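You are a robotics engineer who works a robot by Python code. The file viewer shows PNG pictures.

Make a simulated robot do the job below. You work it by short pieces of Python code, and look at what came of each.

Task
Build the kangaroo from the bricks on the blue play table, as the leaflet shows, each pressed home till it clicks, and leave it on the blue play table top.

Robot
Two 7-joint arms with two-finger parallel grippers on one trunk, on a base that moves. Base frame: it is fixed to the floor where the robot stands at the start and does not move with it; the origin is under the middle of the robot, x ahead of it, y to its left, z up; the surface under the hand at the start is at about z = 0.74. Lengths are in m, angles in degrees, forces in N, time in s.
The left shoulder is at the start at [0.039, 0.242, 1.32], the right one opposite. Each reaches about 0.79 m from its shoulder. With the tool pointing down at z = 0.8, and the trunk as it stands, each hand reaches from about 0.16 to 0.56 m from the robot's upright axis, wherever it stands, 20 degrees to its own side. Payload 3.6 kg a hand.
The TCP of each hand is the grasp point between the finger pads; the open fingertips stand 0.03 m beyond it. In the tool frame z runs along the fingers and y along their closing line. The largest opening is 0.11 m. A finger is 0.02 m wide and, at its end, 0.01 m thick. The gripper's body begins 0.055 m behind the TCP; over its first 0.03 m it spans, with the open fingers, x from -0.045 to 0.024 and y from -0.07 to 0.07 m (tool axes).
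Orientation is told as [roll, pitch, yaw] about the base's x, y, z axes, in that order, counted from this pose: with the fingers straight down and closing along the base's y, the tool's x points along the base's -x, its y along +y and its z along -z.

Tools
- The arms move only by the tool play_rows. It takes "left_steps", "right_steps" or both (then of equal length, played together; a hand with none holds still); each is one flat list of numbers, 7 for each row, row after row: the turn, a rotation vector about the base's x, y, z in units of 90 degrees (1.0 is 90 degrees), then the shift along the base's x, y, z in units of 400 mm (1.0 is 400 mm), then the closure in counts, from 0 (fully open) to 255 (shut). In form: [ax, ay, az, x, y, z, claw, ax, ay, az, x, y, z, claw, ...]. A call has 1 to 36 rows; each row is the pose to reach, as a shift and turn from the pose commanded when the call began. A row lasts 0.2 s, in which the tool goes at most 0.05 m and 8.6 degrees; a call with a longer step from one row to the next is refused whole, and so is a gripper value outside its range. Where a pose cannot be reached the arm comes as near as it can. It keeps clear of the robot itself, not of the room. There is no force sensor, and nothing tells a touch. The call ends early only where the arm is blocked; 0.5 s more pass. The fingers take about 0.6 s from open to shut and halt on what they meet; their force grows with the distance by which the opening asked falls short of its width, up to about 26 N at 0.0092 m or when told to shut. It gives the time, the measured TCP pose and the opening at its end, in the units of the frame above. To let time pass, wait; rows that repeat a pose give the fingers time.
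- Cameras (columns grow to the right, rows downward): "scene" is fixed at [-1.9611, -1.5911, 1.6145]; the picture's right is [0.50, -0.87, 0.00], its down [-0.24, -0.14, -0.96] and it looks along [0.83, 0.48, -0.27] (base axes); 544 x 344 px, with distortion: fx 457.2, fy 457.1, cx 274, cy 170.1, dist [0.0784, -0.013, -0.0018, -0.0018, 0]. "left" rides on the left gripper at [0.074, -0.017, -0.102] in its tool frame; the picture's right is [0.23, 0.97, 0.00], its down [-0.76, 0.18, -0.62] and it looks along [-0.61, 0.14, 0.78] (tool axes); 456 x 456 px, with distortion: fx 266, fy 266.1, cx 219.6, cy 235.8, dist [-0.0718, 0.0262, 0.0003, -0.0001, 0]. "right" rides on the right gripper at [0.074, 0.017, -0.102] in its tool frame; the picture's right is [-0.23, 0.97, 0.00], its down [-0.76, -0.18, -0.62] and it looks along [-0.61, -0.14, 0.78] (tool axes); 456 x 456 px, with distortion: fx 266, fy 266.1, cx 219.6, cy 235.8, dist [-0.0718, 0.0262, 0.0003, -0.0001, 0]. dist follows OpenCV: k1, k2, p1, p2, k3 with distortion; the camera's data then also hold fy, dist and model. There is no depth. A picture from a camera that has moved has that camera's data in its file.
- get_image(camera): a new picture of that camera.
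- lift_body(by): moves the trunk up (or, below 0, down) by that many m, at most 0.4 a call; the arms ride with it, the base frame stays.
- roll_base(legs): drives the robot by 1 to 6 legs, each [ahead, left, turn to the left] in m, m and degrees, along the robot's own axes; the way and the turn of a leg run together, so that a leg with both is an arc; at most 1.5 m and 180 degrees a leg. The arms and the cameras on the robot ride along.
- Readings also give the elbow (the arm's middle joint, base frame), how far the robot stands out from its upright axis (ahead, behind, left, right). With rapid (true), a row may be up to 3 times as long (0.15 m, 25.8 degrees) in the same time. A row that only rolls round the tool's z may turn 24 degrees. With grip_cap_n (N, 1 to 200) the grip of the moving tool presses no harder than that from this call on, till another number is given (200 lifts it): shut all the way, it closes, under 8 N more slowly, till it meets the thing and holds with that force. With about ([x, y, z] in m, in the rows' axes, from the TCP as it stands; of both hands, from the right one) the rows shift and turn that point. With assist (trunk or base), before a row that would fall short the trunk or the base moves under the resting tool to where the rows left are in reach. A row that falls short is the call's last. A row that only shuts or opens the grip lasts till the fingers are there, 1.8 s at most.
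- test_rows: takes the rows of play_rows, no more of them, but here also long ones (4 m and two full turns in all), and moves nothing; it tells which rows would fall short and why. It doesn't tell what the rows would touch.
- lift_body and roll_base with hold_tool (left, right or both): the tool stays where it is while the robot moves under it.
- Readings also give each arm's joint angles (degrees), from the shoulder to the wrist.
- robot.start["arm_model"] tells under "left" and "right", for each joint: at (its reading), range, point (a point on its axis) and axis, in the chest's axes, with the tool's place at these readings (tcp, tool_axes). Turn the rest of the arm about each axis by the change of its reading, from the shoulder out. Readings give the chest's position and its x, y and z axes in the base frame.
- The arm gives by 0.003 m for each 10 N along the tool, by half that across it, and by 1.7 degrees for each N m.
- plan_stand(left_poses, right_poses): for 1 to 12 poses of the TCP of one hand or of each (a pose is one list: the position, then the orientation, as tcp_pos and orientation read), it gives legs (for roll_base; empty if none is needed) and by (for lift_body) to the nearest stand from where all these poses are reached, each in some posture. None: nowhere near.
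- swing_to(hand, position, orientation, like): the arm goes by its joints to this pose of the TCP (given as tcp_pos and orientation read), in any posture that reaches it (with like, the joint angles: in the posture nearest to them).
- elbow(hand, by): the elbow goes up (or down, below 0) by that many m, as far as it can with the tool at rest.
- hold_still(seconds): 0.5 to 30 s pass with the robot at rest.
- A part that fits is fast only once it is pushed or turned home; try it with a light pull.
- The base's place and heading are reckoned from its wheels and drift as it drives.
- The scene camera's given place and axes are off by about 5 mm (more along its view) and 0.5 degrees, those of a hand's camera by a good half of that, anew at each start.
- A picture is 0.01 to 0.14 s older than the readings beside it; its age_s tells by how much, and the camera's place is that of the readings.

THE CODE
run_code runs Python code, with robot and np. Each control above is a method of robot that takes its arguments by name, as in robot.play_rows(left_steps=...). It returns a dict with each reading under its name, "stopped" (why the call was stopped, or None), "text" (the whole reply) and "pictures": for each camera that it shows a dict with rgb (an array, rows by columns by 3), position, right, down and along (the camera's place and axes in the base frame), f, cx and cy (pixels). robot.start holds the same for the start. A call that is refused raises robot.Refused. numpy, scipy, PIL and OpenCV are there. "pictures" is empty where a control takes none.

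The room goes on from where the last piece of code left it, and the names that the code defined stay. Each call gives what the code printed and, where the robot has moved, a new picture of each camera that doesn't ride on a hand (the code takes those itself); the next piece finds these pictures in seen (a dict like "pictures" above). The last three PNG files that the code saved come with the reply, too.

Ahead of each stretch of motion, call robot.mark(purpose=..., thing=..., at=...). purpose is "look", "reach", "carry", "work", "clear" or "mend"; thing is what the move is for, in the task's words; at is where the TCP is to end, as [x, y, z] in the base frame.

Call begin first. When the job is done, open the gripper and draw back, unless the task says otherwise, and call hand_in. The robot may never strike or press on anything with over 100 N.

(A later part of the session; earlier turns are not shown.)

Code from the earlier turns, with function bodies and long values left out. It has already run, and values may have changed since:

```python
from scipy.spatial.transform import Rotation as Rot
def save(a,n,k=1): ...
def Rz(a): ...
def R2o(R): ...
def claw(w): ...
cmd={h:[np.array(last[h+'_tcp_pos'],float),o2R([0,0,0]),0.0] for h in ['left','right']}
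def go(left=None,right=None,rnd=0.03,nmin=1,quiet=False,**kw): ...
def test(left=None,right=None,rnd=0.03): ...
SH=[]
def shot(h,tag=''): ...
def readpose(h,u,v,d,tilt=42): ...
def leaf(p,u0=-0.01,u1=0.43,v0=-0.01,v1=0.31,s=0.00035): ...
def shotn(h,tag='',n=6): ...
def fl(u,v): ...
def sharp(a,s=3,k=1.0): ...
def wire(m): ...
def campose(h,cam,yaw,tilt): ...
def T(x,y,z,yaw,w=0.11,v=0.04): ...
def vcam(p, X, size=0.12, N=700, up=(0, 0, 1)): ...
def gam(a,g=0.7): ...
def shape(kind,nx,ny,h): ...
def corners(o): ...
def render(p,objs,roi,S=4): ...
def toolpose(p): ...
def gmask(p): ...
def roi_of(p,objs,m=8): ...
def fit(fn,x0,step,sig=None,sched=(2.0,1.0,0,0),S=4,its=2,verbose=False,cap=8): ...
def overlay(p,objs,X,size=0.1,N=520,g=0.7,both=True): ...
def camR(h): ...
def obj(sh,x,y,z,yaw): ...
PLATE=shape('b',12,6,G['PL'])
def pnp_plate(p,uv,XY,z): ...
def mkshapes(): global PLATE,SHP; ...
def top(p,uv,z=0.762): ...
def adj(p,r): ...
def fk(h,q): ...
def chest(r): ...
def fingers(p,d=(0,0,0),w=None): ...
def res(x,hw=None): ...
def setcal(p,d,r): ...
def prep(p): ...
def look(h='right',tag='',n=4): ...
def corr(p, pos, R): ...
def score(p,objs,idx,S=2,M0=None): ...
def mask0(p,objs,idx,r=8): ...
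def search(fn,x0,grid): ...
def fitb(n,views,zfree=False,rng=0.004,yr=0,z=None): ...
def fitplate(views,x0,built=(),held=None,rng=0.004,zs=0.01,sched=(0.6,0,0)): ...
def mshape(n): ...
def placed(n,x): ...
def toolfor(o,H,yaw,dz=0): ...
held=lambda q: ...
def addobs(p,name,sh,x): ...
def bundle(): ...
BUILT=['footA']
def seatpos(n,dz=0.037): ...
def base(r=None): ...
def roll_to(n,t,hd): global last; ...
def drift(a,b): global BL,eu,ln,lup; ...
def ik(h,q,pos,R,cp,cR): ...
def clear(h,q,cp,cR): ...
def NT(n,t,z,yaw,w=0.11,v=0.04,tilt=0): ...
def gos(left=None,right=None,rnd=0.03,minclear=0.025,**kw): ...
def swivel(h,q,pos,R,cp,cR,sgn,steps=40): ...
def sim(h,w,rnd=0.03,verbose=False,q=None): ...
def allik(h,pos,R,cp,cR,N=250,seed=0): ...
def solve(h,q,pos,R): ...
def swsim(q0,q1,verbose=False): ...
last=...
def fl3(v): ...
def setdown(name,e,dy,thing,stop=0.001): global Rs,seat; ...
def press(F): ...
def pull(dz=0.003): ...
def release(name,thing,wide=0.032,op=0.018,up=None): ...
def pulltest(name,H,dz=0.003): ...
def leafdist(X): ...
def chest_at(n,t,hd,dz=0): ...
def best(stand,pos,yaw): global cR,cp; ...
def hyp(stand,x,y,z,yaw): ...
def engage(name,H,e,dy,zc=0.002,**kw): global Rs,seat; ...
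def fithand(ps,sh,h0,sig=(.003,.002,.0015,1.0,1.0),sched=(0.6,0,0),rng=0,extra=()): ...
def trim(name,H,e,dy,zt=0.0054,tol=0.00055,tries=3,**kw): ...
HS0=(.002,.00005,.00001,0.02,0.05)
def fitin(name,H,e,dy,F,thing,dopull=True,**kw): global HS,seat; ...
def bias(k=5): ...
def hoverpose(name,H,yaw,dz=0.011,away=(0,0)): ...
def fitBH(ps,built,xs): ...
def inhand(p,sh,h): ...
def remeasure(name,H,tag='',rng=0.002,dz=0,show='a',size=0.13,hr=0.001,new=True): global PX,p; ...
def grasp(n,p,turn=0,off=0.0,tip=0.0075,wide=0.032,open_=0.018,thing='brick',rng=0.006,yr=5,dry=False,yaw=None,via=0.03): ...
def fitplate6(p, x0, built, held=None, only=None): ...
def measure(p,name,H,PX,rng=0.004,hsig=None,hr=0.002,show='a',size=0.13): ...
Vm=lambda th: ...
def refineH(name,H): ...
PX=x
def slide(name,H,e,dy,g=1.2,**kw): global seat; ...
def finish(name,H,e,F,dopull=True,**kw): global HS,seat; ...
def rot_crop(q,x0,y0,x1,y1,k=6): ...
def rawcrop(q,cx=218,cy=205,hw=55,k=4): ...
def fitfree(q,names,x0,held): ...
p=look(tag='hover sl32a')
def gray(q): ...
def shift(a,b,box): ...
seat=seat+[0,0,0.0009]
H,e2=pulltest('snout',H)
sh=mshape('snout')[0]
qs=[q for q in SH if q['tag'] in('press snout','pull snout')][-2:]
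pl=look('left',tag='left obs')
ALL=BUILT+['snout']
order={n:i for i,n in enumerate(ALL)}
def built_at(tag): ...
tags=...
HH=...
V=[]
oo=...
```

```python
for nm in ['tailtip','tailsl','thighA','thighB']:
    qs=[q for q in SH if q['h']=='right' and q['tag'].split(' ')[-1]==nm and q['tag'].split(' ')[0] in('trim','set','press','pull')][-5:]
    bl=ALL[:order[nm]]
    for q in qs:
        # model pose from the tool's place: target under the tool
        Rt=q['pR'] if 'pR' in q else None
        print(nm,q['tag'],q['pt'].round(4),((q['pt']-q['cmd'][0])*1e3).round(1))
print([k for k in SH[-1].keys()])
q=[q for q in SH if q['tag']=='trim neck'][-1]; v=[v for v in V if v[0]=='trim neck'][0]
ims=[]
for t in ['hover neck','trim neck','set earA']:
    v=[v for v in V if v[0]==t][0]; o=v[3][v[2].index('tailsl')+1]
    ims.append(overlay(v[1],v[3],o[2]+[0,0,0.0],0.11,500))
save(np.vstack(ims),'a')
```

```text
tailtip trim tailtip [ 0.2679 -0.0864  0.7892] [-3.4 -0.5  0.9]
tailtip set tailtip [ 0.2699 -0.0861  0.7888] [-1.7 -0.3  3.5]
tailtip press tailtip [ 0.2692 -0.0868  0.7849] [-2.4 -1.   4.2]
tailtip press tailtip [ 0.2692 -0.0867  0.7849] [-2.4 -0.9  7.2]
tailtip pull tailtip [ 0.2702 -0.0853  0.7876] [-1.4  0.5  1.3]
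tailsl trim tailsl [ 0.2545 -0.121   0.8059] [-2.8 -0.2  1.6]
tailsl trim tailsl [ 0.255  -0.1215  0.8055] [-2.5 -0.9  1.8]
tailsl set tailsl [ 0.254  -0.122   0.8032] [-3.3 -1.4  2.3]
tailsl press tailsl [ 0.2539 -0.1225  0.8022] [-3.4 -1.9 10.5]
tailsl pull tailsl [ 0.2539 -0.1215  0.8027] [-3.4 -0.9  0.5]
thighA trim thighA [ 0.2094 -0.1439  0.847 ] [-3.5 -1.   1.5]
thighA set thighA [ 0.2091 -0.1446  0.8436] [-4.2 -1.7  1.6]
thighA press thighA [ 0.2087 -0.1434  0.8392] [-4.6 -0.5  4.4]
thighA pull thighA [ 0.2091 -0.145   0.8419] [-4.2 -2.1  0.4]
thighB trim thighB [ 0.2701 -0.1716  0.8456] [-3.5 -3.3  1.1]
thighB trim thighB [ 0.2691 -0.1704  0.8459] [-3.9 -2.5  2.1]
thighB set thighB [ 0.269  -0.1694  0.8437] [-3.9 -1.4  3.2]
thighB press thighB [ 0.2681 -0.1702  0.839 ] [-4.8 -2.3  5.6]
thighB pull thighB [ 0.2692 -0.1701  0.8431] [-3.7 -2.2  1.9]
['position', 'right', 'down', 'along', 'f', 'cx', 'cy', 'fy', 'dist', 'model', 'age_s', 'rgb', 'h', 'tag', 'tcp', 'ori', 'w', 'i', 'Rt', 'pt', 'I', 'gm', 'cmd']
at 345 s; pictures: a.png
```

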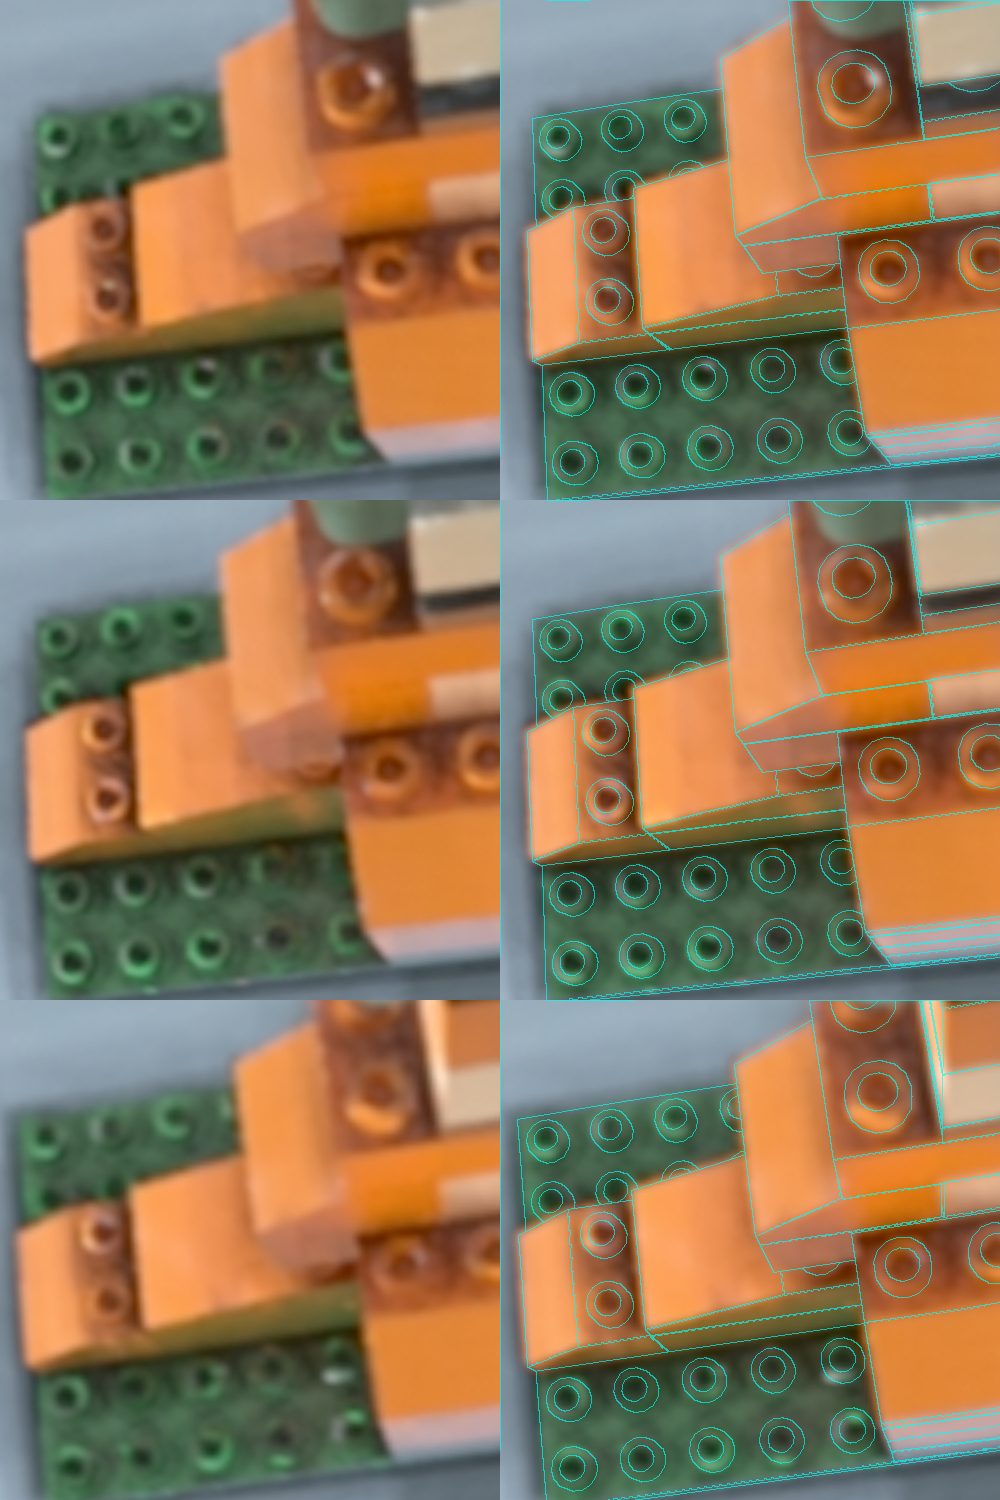

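```python
for nm in ['tailtip','tailsl','thighA','thighB']:
    qs=[q for q in SH if q['h']=='right' and q['tag'].split(' ')[-1]==nm and q['tag'].split(' ')[0] in('trim','set','press','pull')][-4:]
    bl=ALL[:order[nm]]; sh_=mshape(nm)[0]; ims=[]; x=None; Hn=None
    for q in qs:
        if x is None:
            ty=R2o(q['Rt'])[2]; py=(ty+112.5+45)%90-45-112.5
            tg0=placed(nm,np.array([0,0,0.741,py])); k=round((Rot.from_matrix(tg0[1]).as_euler('zyx',degrees=True)[0]-ty)/90)
            Hn=np.array([0.001,0.0004,0.036,-0.35,k*90+0.05])
            best=None
            for hz in (0.0349,0.0374):
                h_,s_,r_=fithand([q],sh_,np.r_[Hn[:2],hz,Hn[3:]],sig=(.01,.00005,.003,0.02,0.05),rng=0.008)
                if best is None or r_[0]<best[1]: best=(h_,r_[0])
            Hn=best[0]; o=inhand(q,sh_,Hn); x=np.r_[o[2][:2]-tg0[2][:2],0.741,py]
        hd=lambda qq:inhand(qq,sh_,Hn)
        x,s,rr=fitplate([q],x,bl,hd,rng=0.005,sched=(0.8,0.3))
        x6,s,rr=fitplate6(q,x,bl,hd)
        h_,s_,r_=fithand([q],sh_,Hn,sig=HS0,extra=[obj(PLATE,*x6[:4])]+[placed(m,x6[:4]) for m in bl])
        o=inhand(q,sh_,h_); tg=placed(nm,x6[:4]); ee=o[2]-tg[2]; et=q['Rt'].T@ee
        print(q['tag'].ljust(14),'H',h_[[0,2]].round(4),r_,'off',(Rz(-x6[3])@ee*1e3).round(2),rr,'height by line of sight %.2f'%((ee[2]-et[0]/0.56)*1e3))
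        ims.append(overlay(q,[],tg[2]+[0,0,.004],0.07,300)[:,:300])
    if nm=='tailtip': rows_=[]
    rows_.append(np.hstack(ims))
save(np.vstack(rows_),'a')
```

```text
set tailtip    H [-0.0021  0.0375] [0.53] off [-0.17 -0.02  3.51] [0.69] height by line of sight 3.81
press tailtip  H [-0.0021  0.0375] [0.34] off [-0.15  0.04  0.59] [0.68] height by line of sight 0.85
press tailtip  H [-0.0021  0.0375] [0.35] off [-0.11  0.04  0.46] [0.68] height by line of sight 0.66
pull tailtip   H [-0.0021  0.0375] [0.33] off [-0.18  0.01  0.67] [0.69] height by line of sight 0.98
trim tailsl    H [-0.0012  0.0336] [0.5] off [-0.07  0.21  5.03] [0.55] height by line of sight 5.20
set tailsl     H [-0.0013  0.0337] [0.49] off [ 0.31 -0.1   4.37] [0.56] height by line of sight 3.86
press tailsl   H [-0.0013  0.0336] [0.51] off [ 0.22 -0.15  1.03] [0.57] height by line of sight 0.65
pull tailsl    H [-0.0013  0.0336] [0.52] off [ 0.24 -0.11  0.93] [0.57] height by line of sight 0.50
trim thighA    H [0.0008 0.0352] [0.61] off [ 0.08 -0.15  6.26] [0.6] height by line of sight 6.53
set thighA     H [0.0007 0.0352] [0.63] off [ 0.16 -0.06  3.22] [0.58] height by line of sight 3.31
press thighA   H [0.0008 0.0352] [0.67] off [-0.1  -0.24 -0.8 ] [0.6] height by line of sight -0.37
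pull thighA    H [0.0007 0.0352] [0.66] off [-0.05 -0.23 -0.72] [0.59] height by line of sight -0.31
trim thighB    H [-0.0002  0.0347] [0.48] off [-0.02 -0.    5.34] [0.59] height by line of sight 5.39
set thighB     H [-0.0002  0.0347] [0.5] off [ 0.07 -0.14  3.57] [0.6] height by line of sight 3.84
press thighB   H [-0.0003  0.0347] [0.55] off [-0.1  -0.28 -0.15] [0.61] height by line of sight 0.36
pull thighB    H [-0.0003  0.0347] [0.57] off [ 0.03 -0.38 -0.32] [0.62] height by line of sight 0.36
at 345 s; pictures: a.png
```

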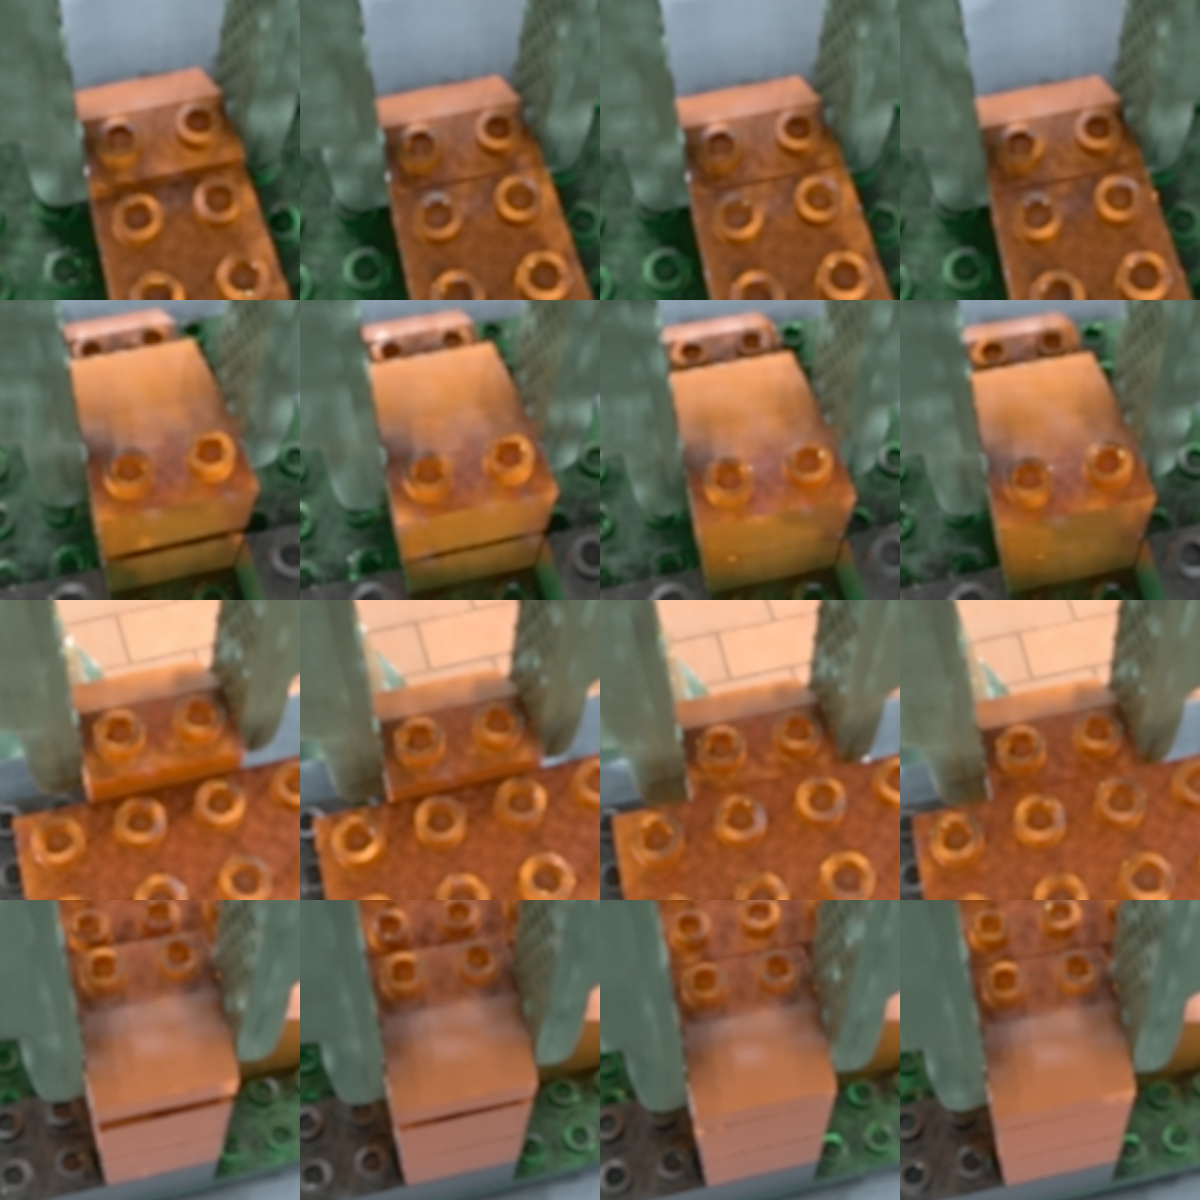

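```python
c=cmd['right']
end=T(0.315,-0.245,1.02,125,0.11,0.035)
w=[[seat+[0,0,0.048],c[1],claw(0.07),0.015],end]
sim('right',w,0.018); r=test(right=w)
assert 'every row is in reach' in r['text']
release('snout','orange 2x3 slope',op=0.028)
robot.mark(purpose='clear',thing='kangaroo',at=fl3(end[0]))
gos(right=w,rnd=0.018)
p=look(tag='final',n=6)
x,s,rr=fitplate([p],np.r_[PX[:2],0.7405,PX[3]],BUILT,None,rng=0.006,sched=(0.8,0.3)); print(x.round(4),rr)
oo=[obj(PLATE,*x)]+[placed(m,x) for m in BUILT]
save(overlay(p,oo,x[:3]+[0,0,0.09],0.24,700),'a')
save(p['rgb'][::-1,::-1],'b',1.8)
```

```text
min clearance arm,wrist,hand [0.254 0.199 0.152] end [0.254 0.199 0.152] elbow [ 0.137 -0.457  1.124] q [  46.   32.  -53.  116.  113. -144.  -13.]
14 rows: every row is in reach
Traceback (most recent call last):
  File "code186", line 5, in <module>
    assert 'every row is in reach' in r['text']
                                      ~^^^^^^^^
TypeError: 'NoneType' object is not subscriptable
at 345 s; pictures: scene
```

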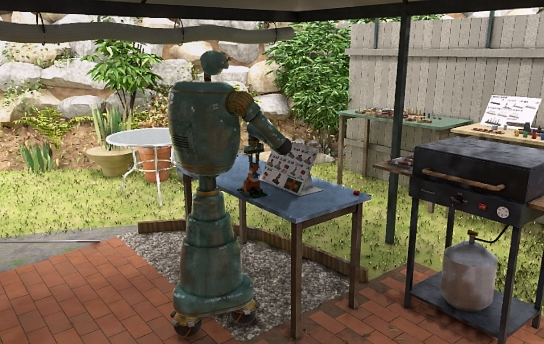

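```python
release('snout','orange 2x3 slope',op=0.028)
robot.mark(purpose='clear',thing='kangaroo',at=fl3(end[0]))
gos(right=w,rnd=0.018)
p=look(tag='final',n=6)
x,s,rr=fitplate([p],np.r_[PX[:2],0.7405,PX[3]],BUILT,None,rng=0.006,sched=(0.8,0.3)); print(x.round(4),rr)
oo=[obj(PLATE,*x)]+[placed(m,x) for m in BUILT]
save(overlay(p,oo,x[:3]+[0,0,0.09],0.24,700),'a')
save(p['rgb'][::-1,::-1],'b',1.8)
```

```text
right tcp [ 0.3144 -0.2465  1.0201] ori [0.0, 0.0, 124.7] w 0.1082 err mm [-0.6 -1.5  0.1] rot [ 0.   0.  -0.3] q [47.8, 33.3, -55.8, 115.6, 111.5, -139.8, -14.8]
[   0.2335   -0.1501    0.7407 -113.2509] [0.51]
at 349 s; pictures: scene, a.png, b.png
```

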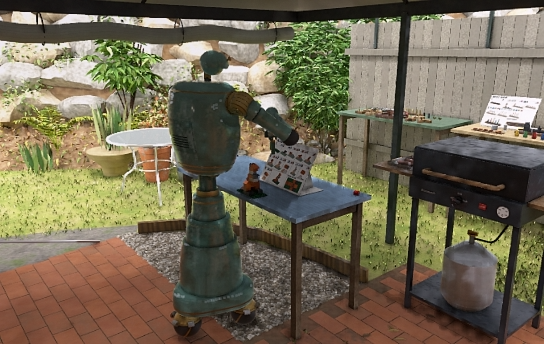

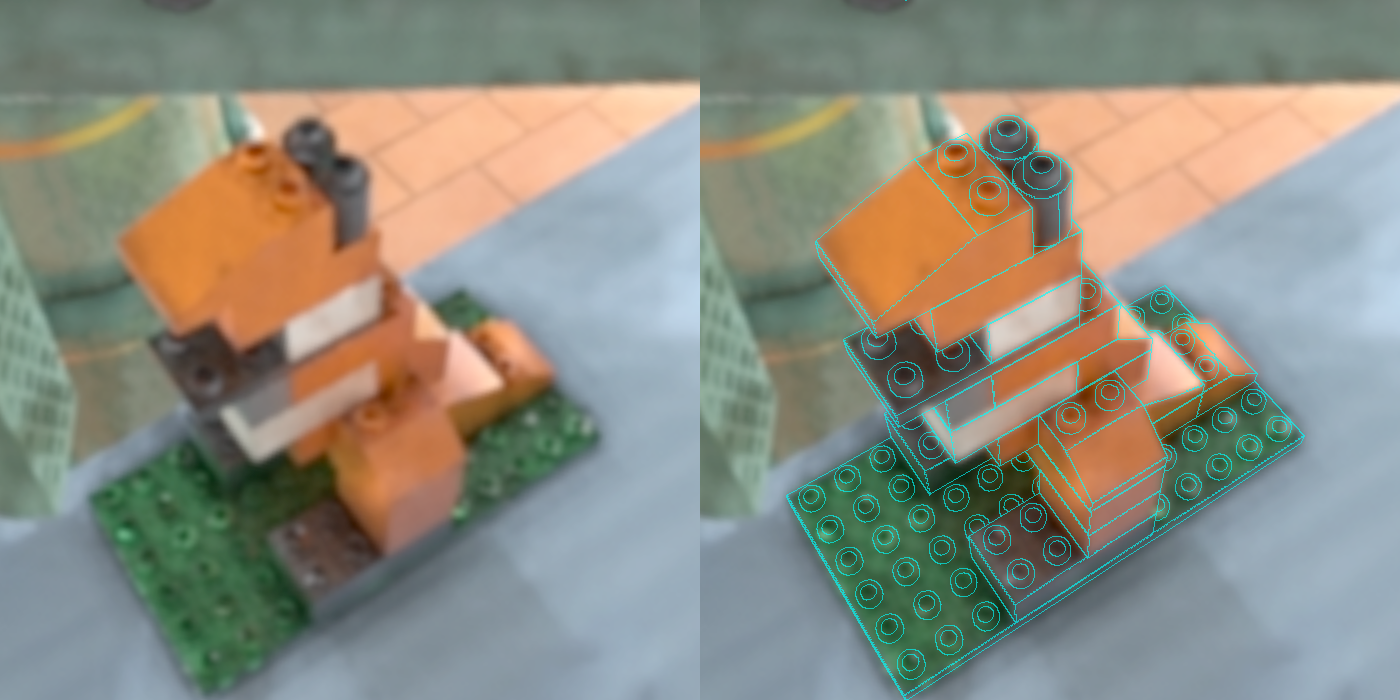

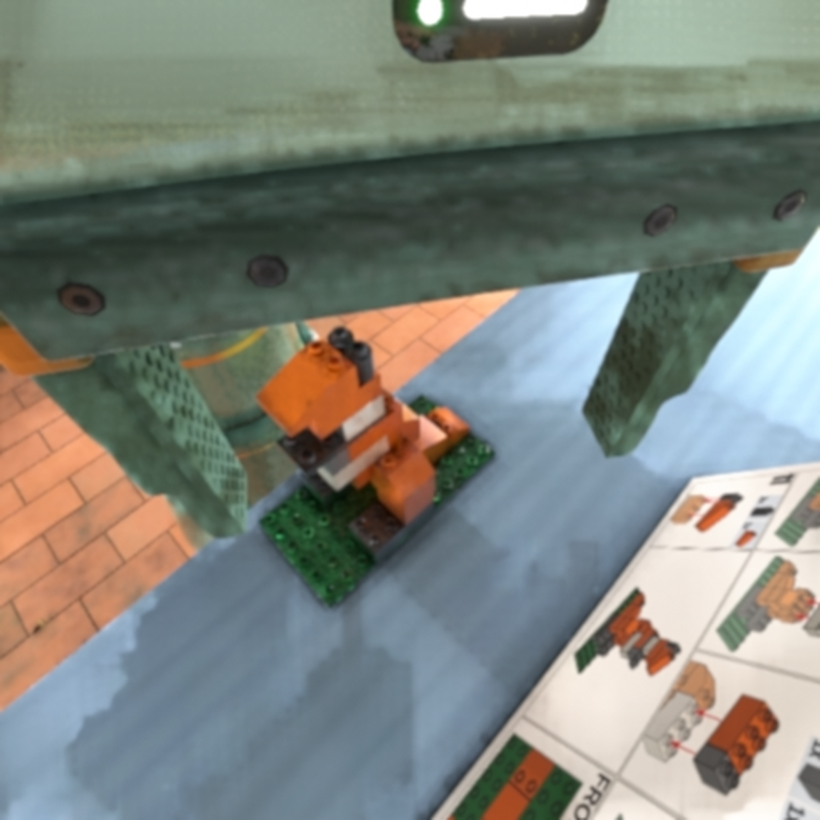

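```python
a=robot.start['pictures']['scene']['rgb']; b_=robot.get_image(camera='scene')['pictures']['scene']['rgb']
save(np.vstack([a[80:260,170:544],b_[80:260,170:544]]),'a',3)
print(last['left_width'],last['right_width'],last['left_tcp_pos'],last['right_tcp_pos'])
```

```text
0.1099 0.1082 [0.3938, 0.1531, 1.0541] [0.3144, -0.2465, 1.0201]
at 349 s; pictures: a.png
```

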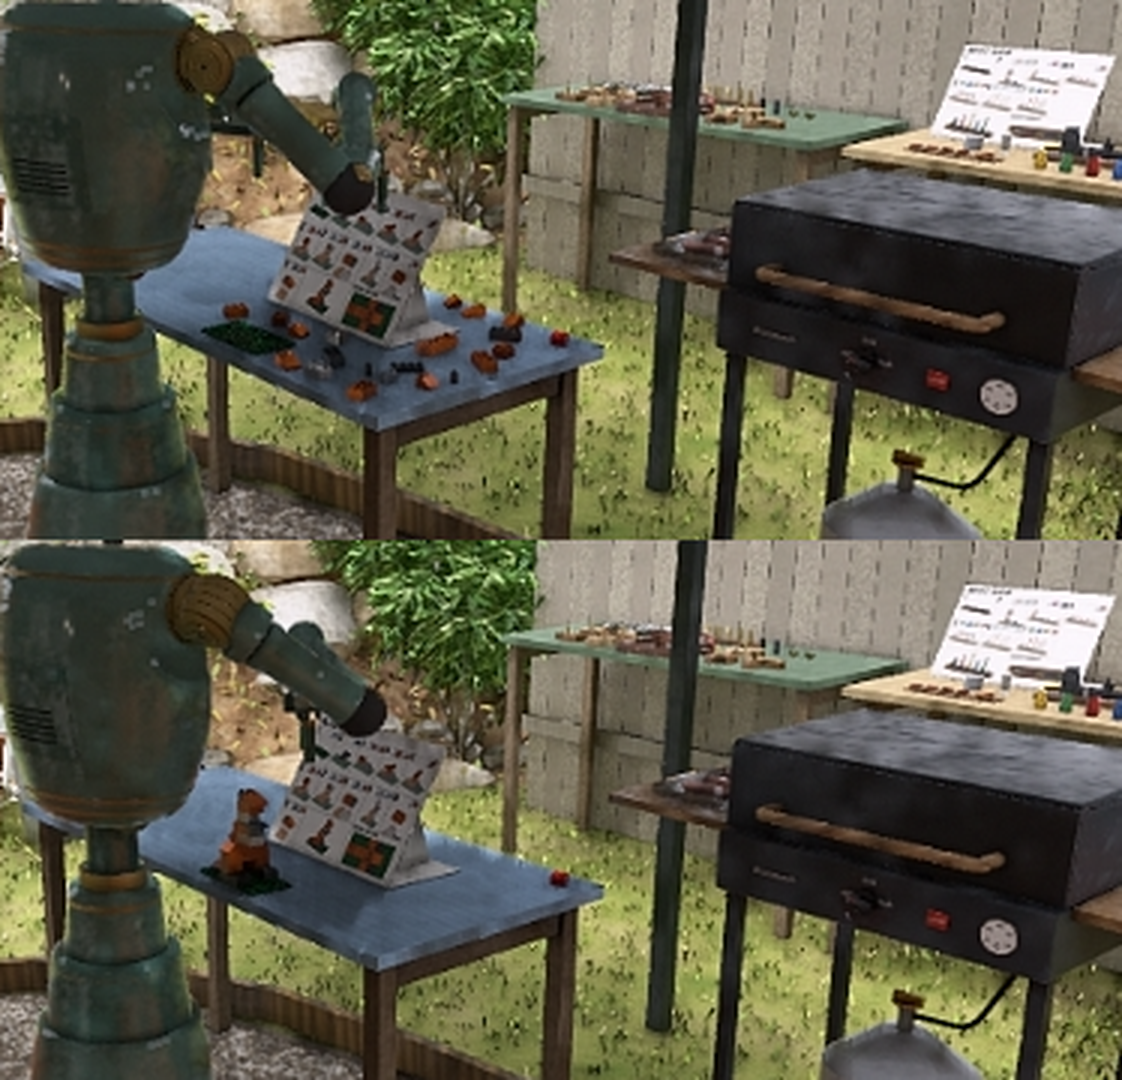

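Request:
hand_in()

```text
Handed in.
```

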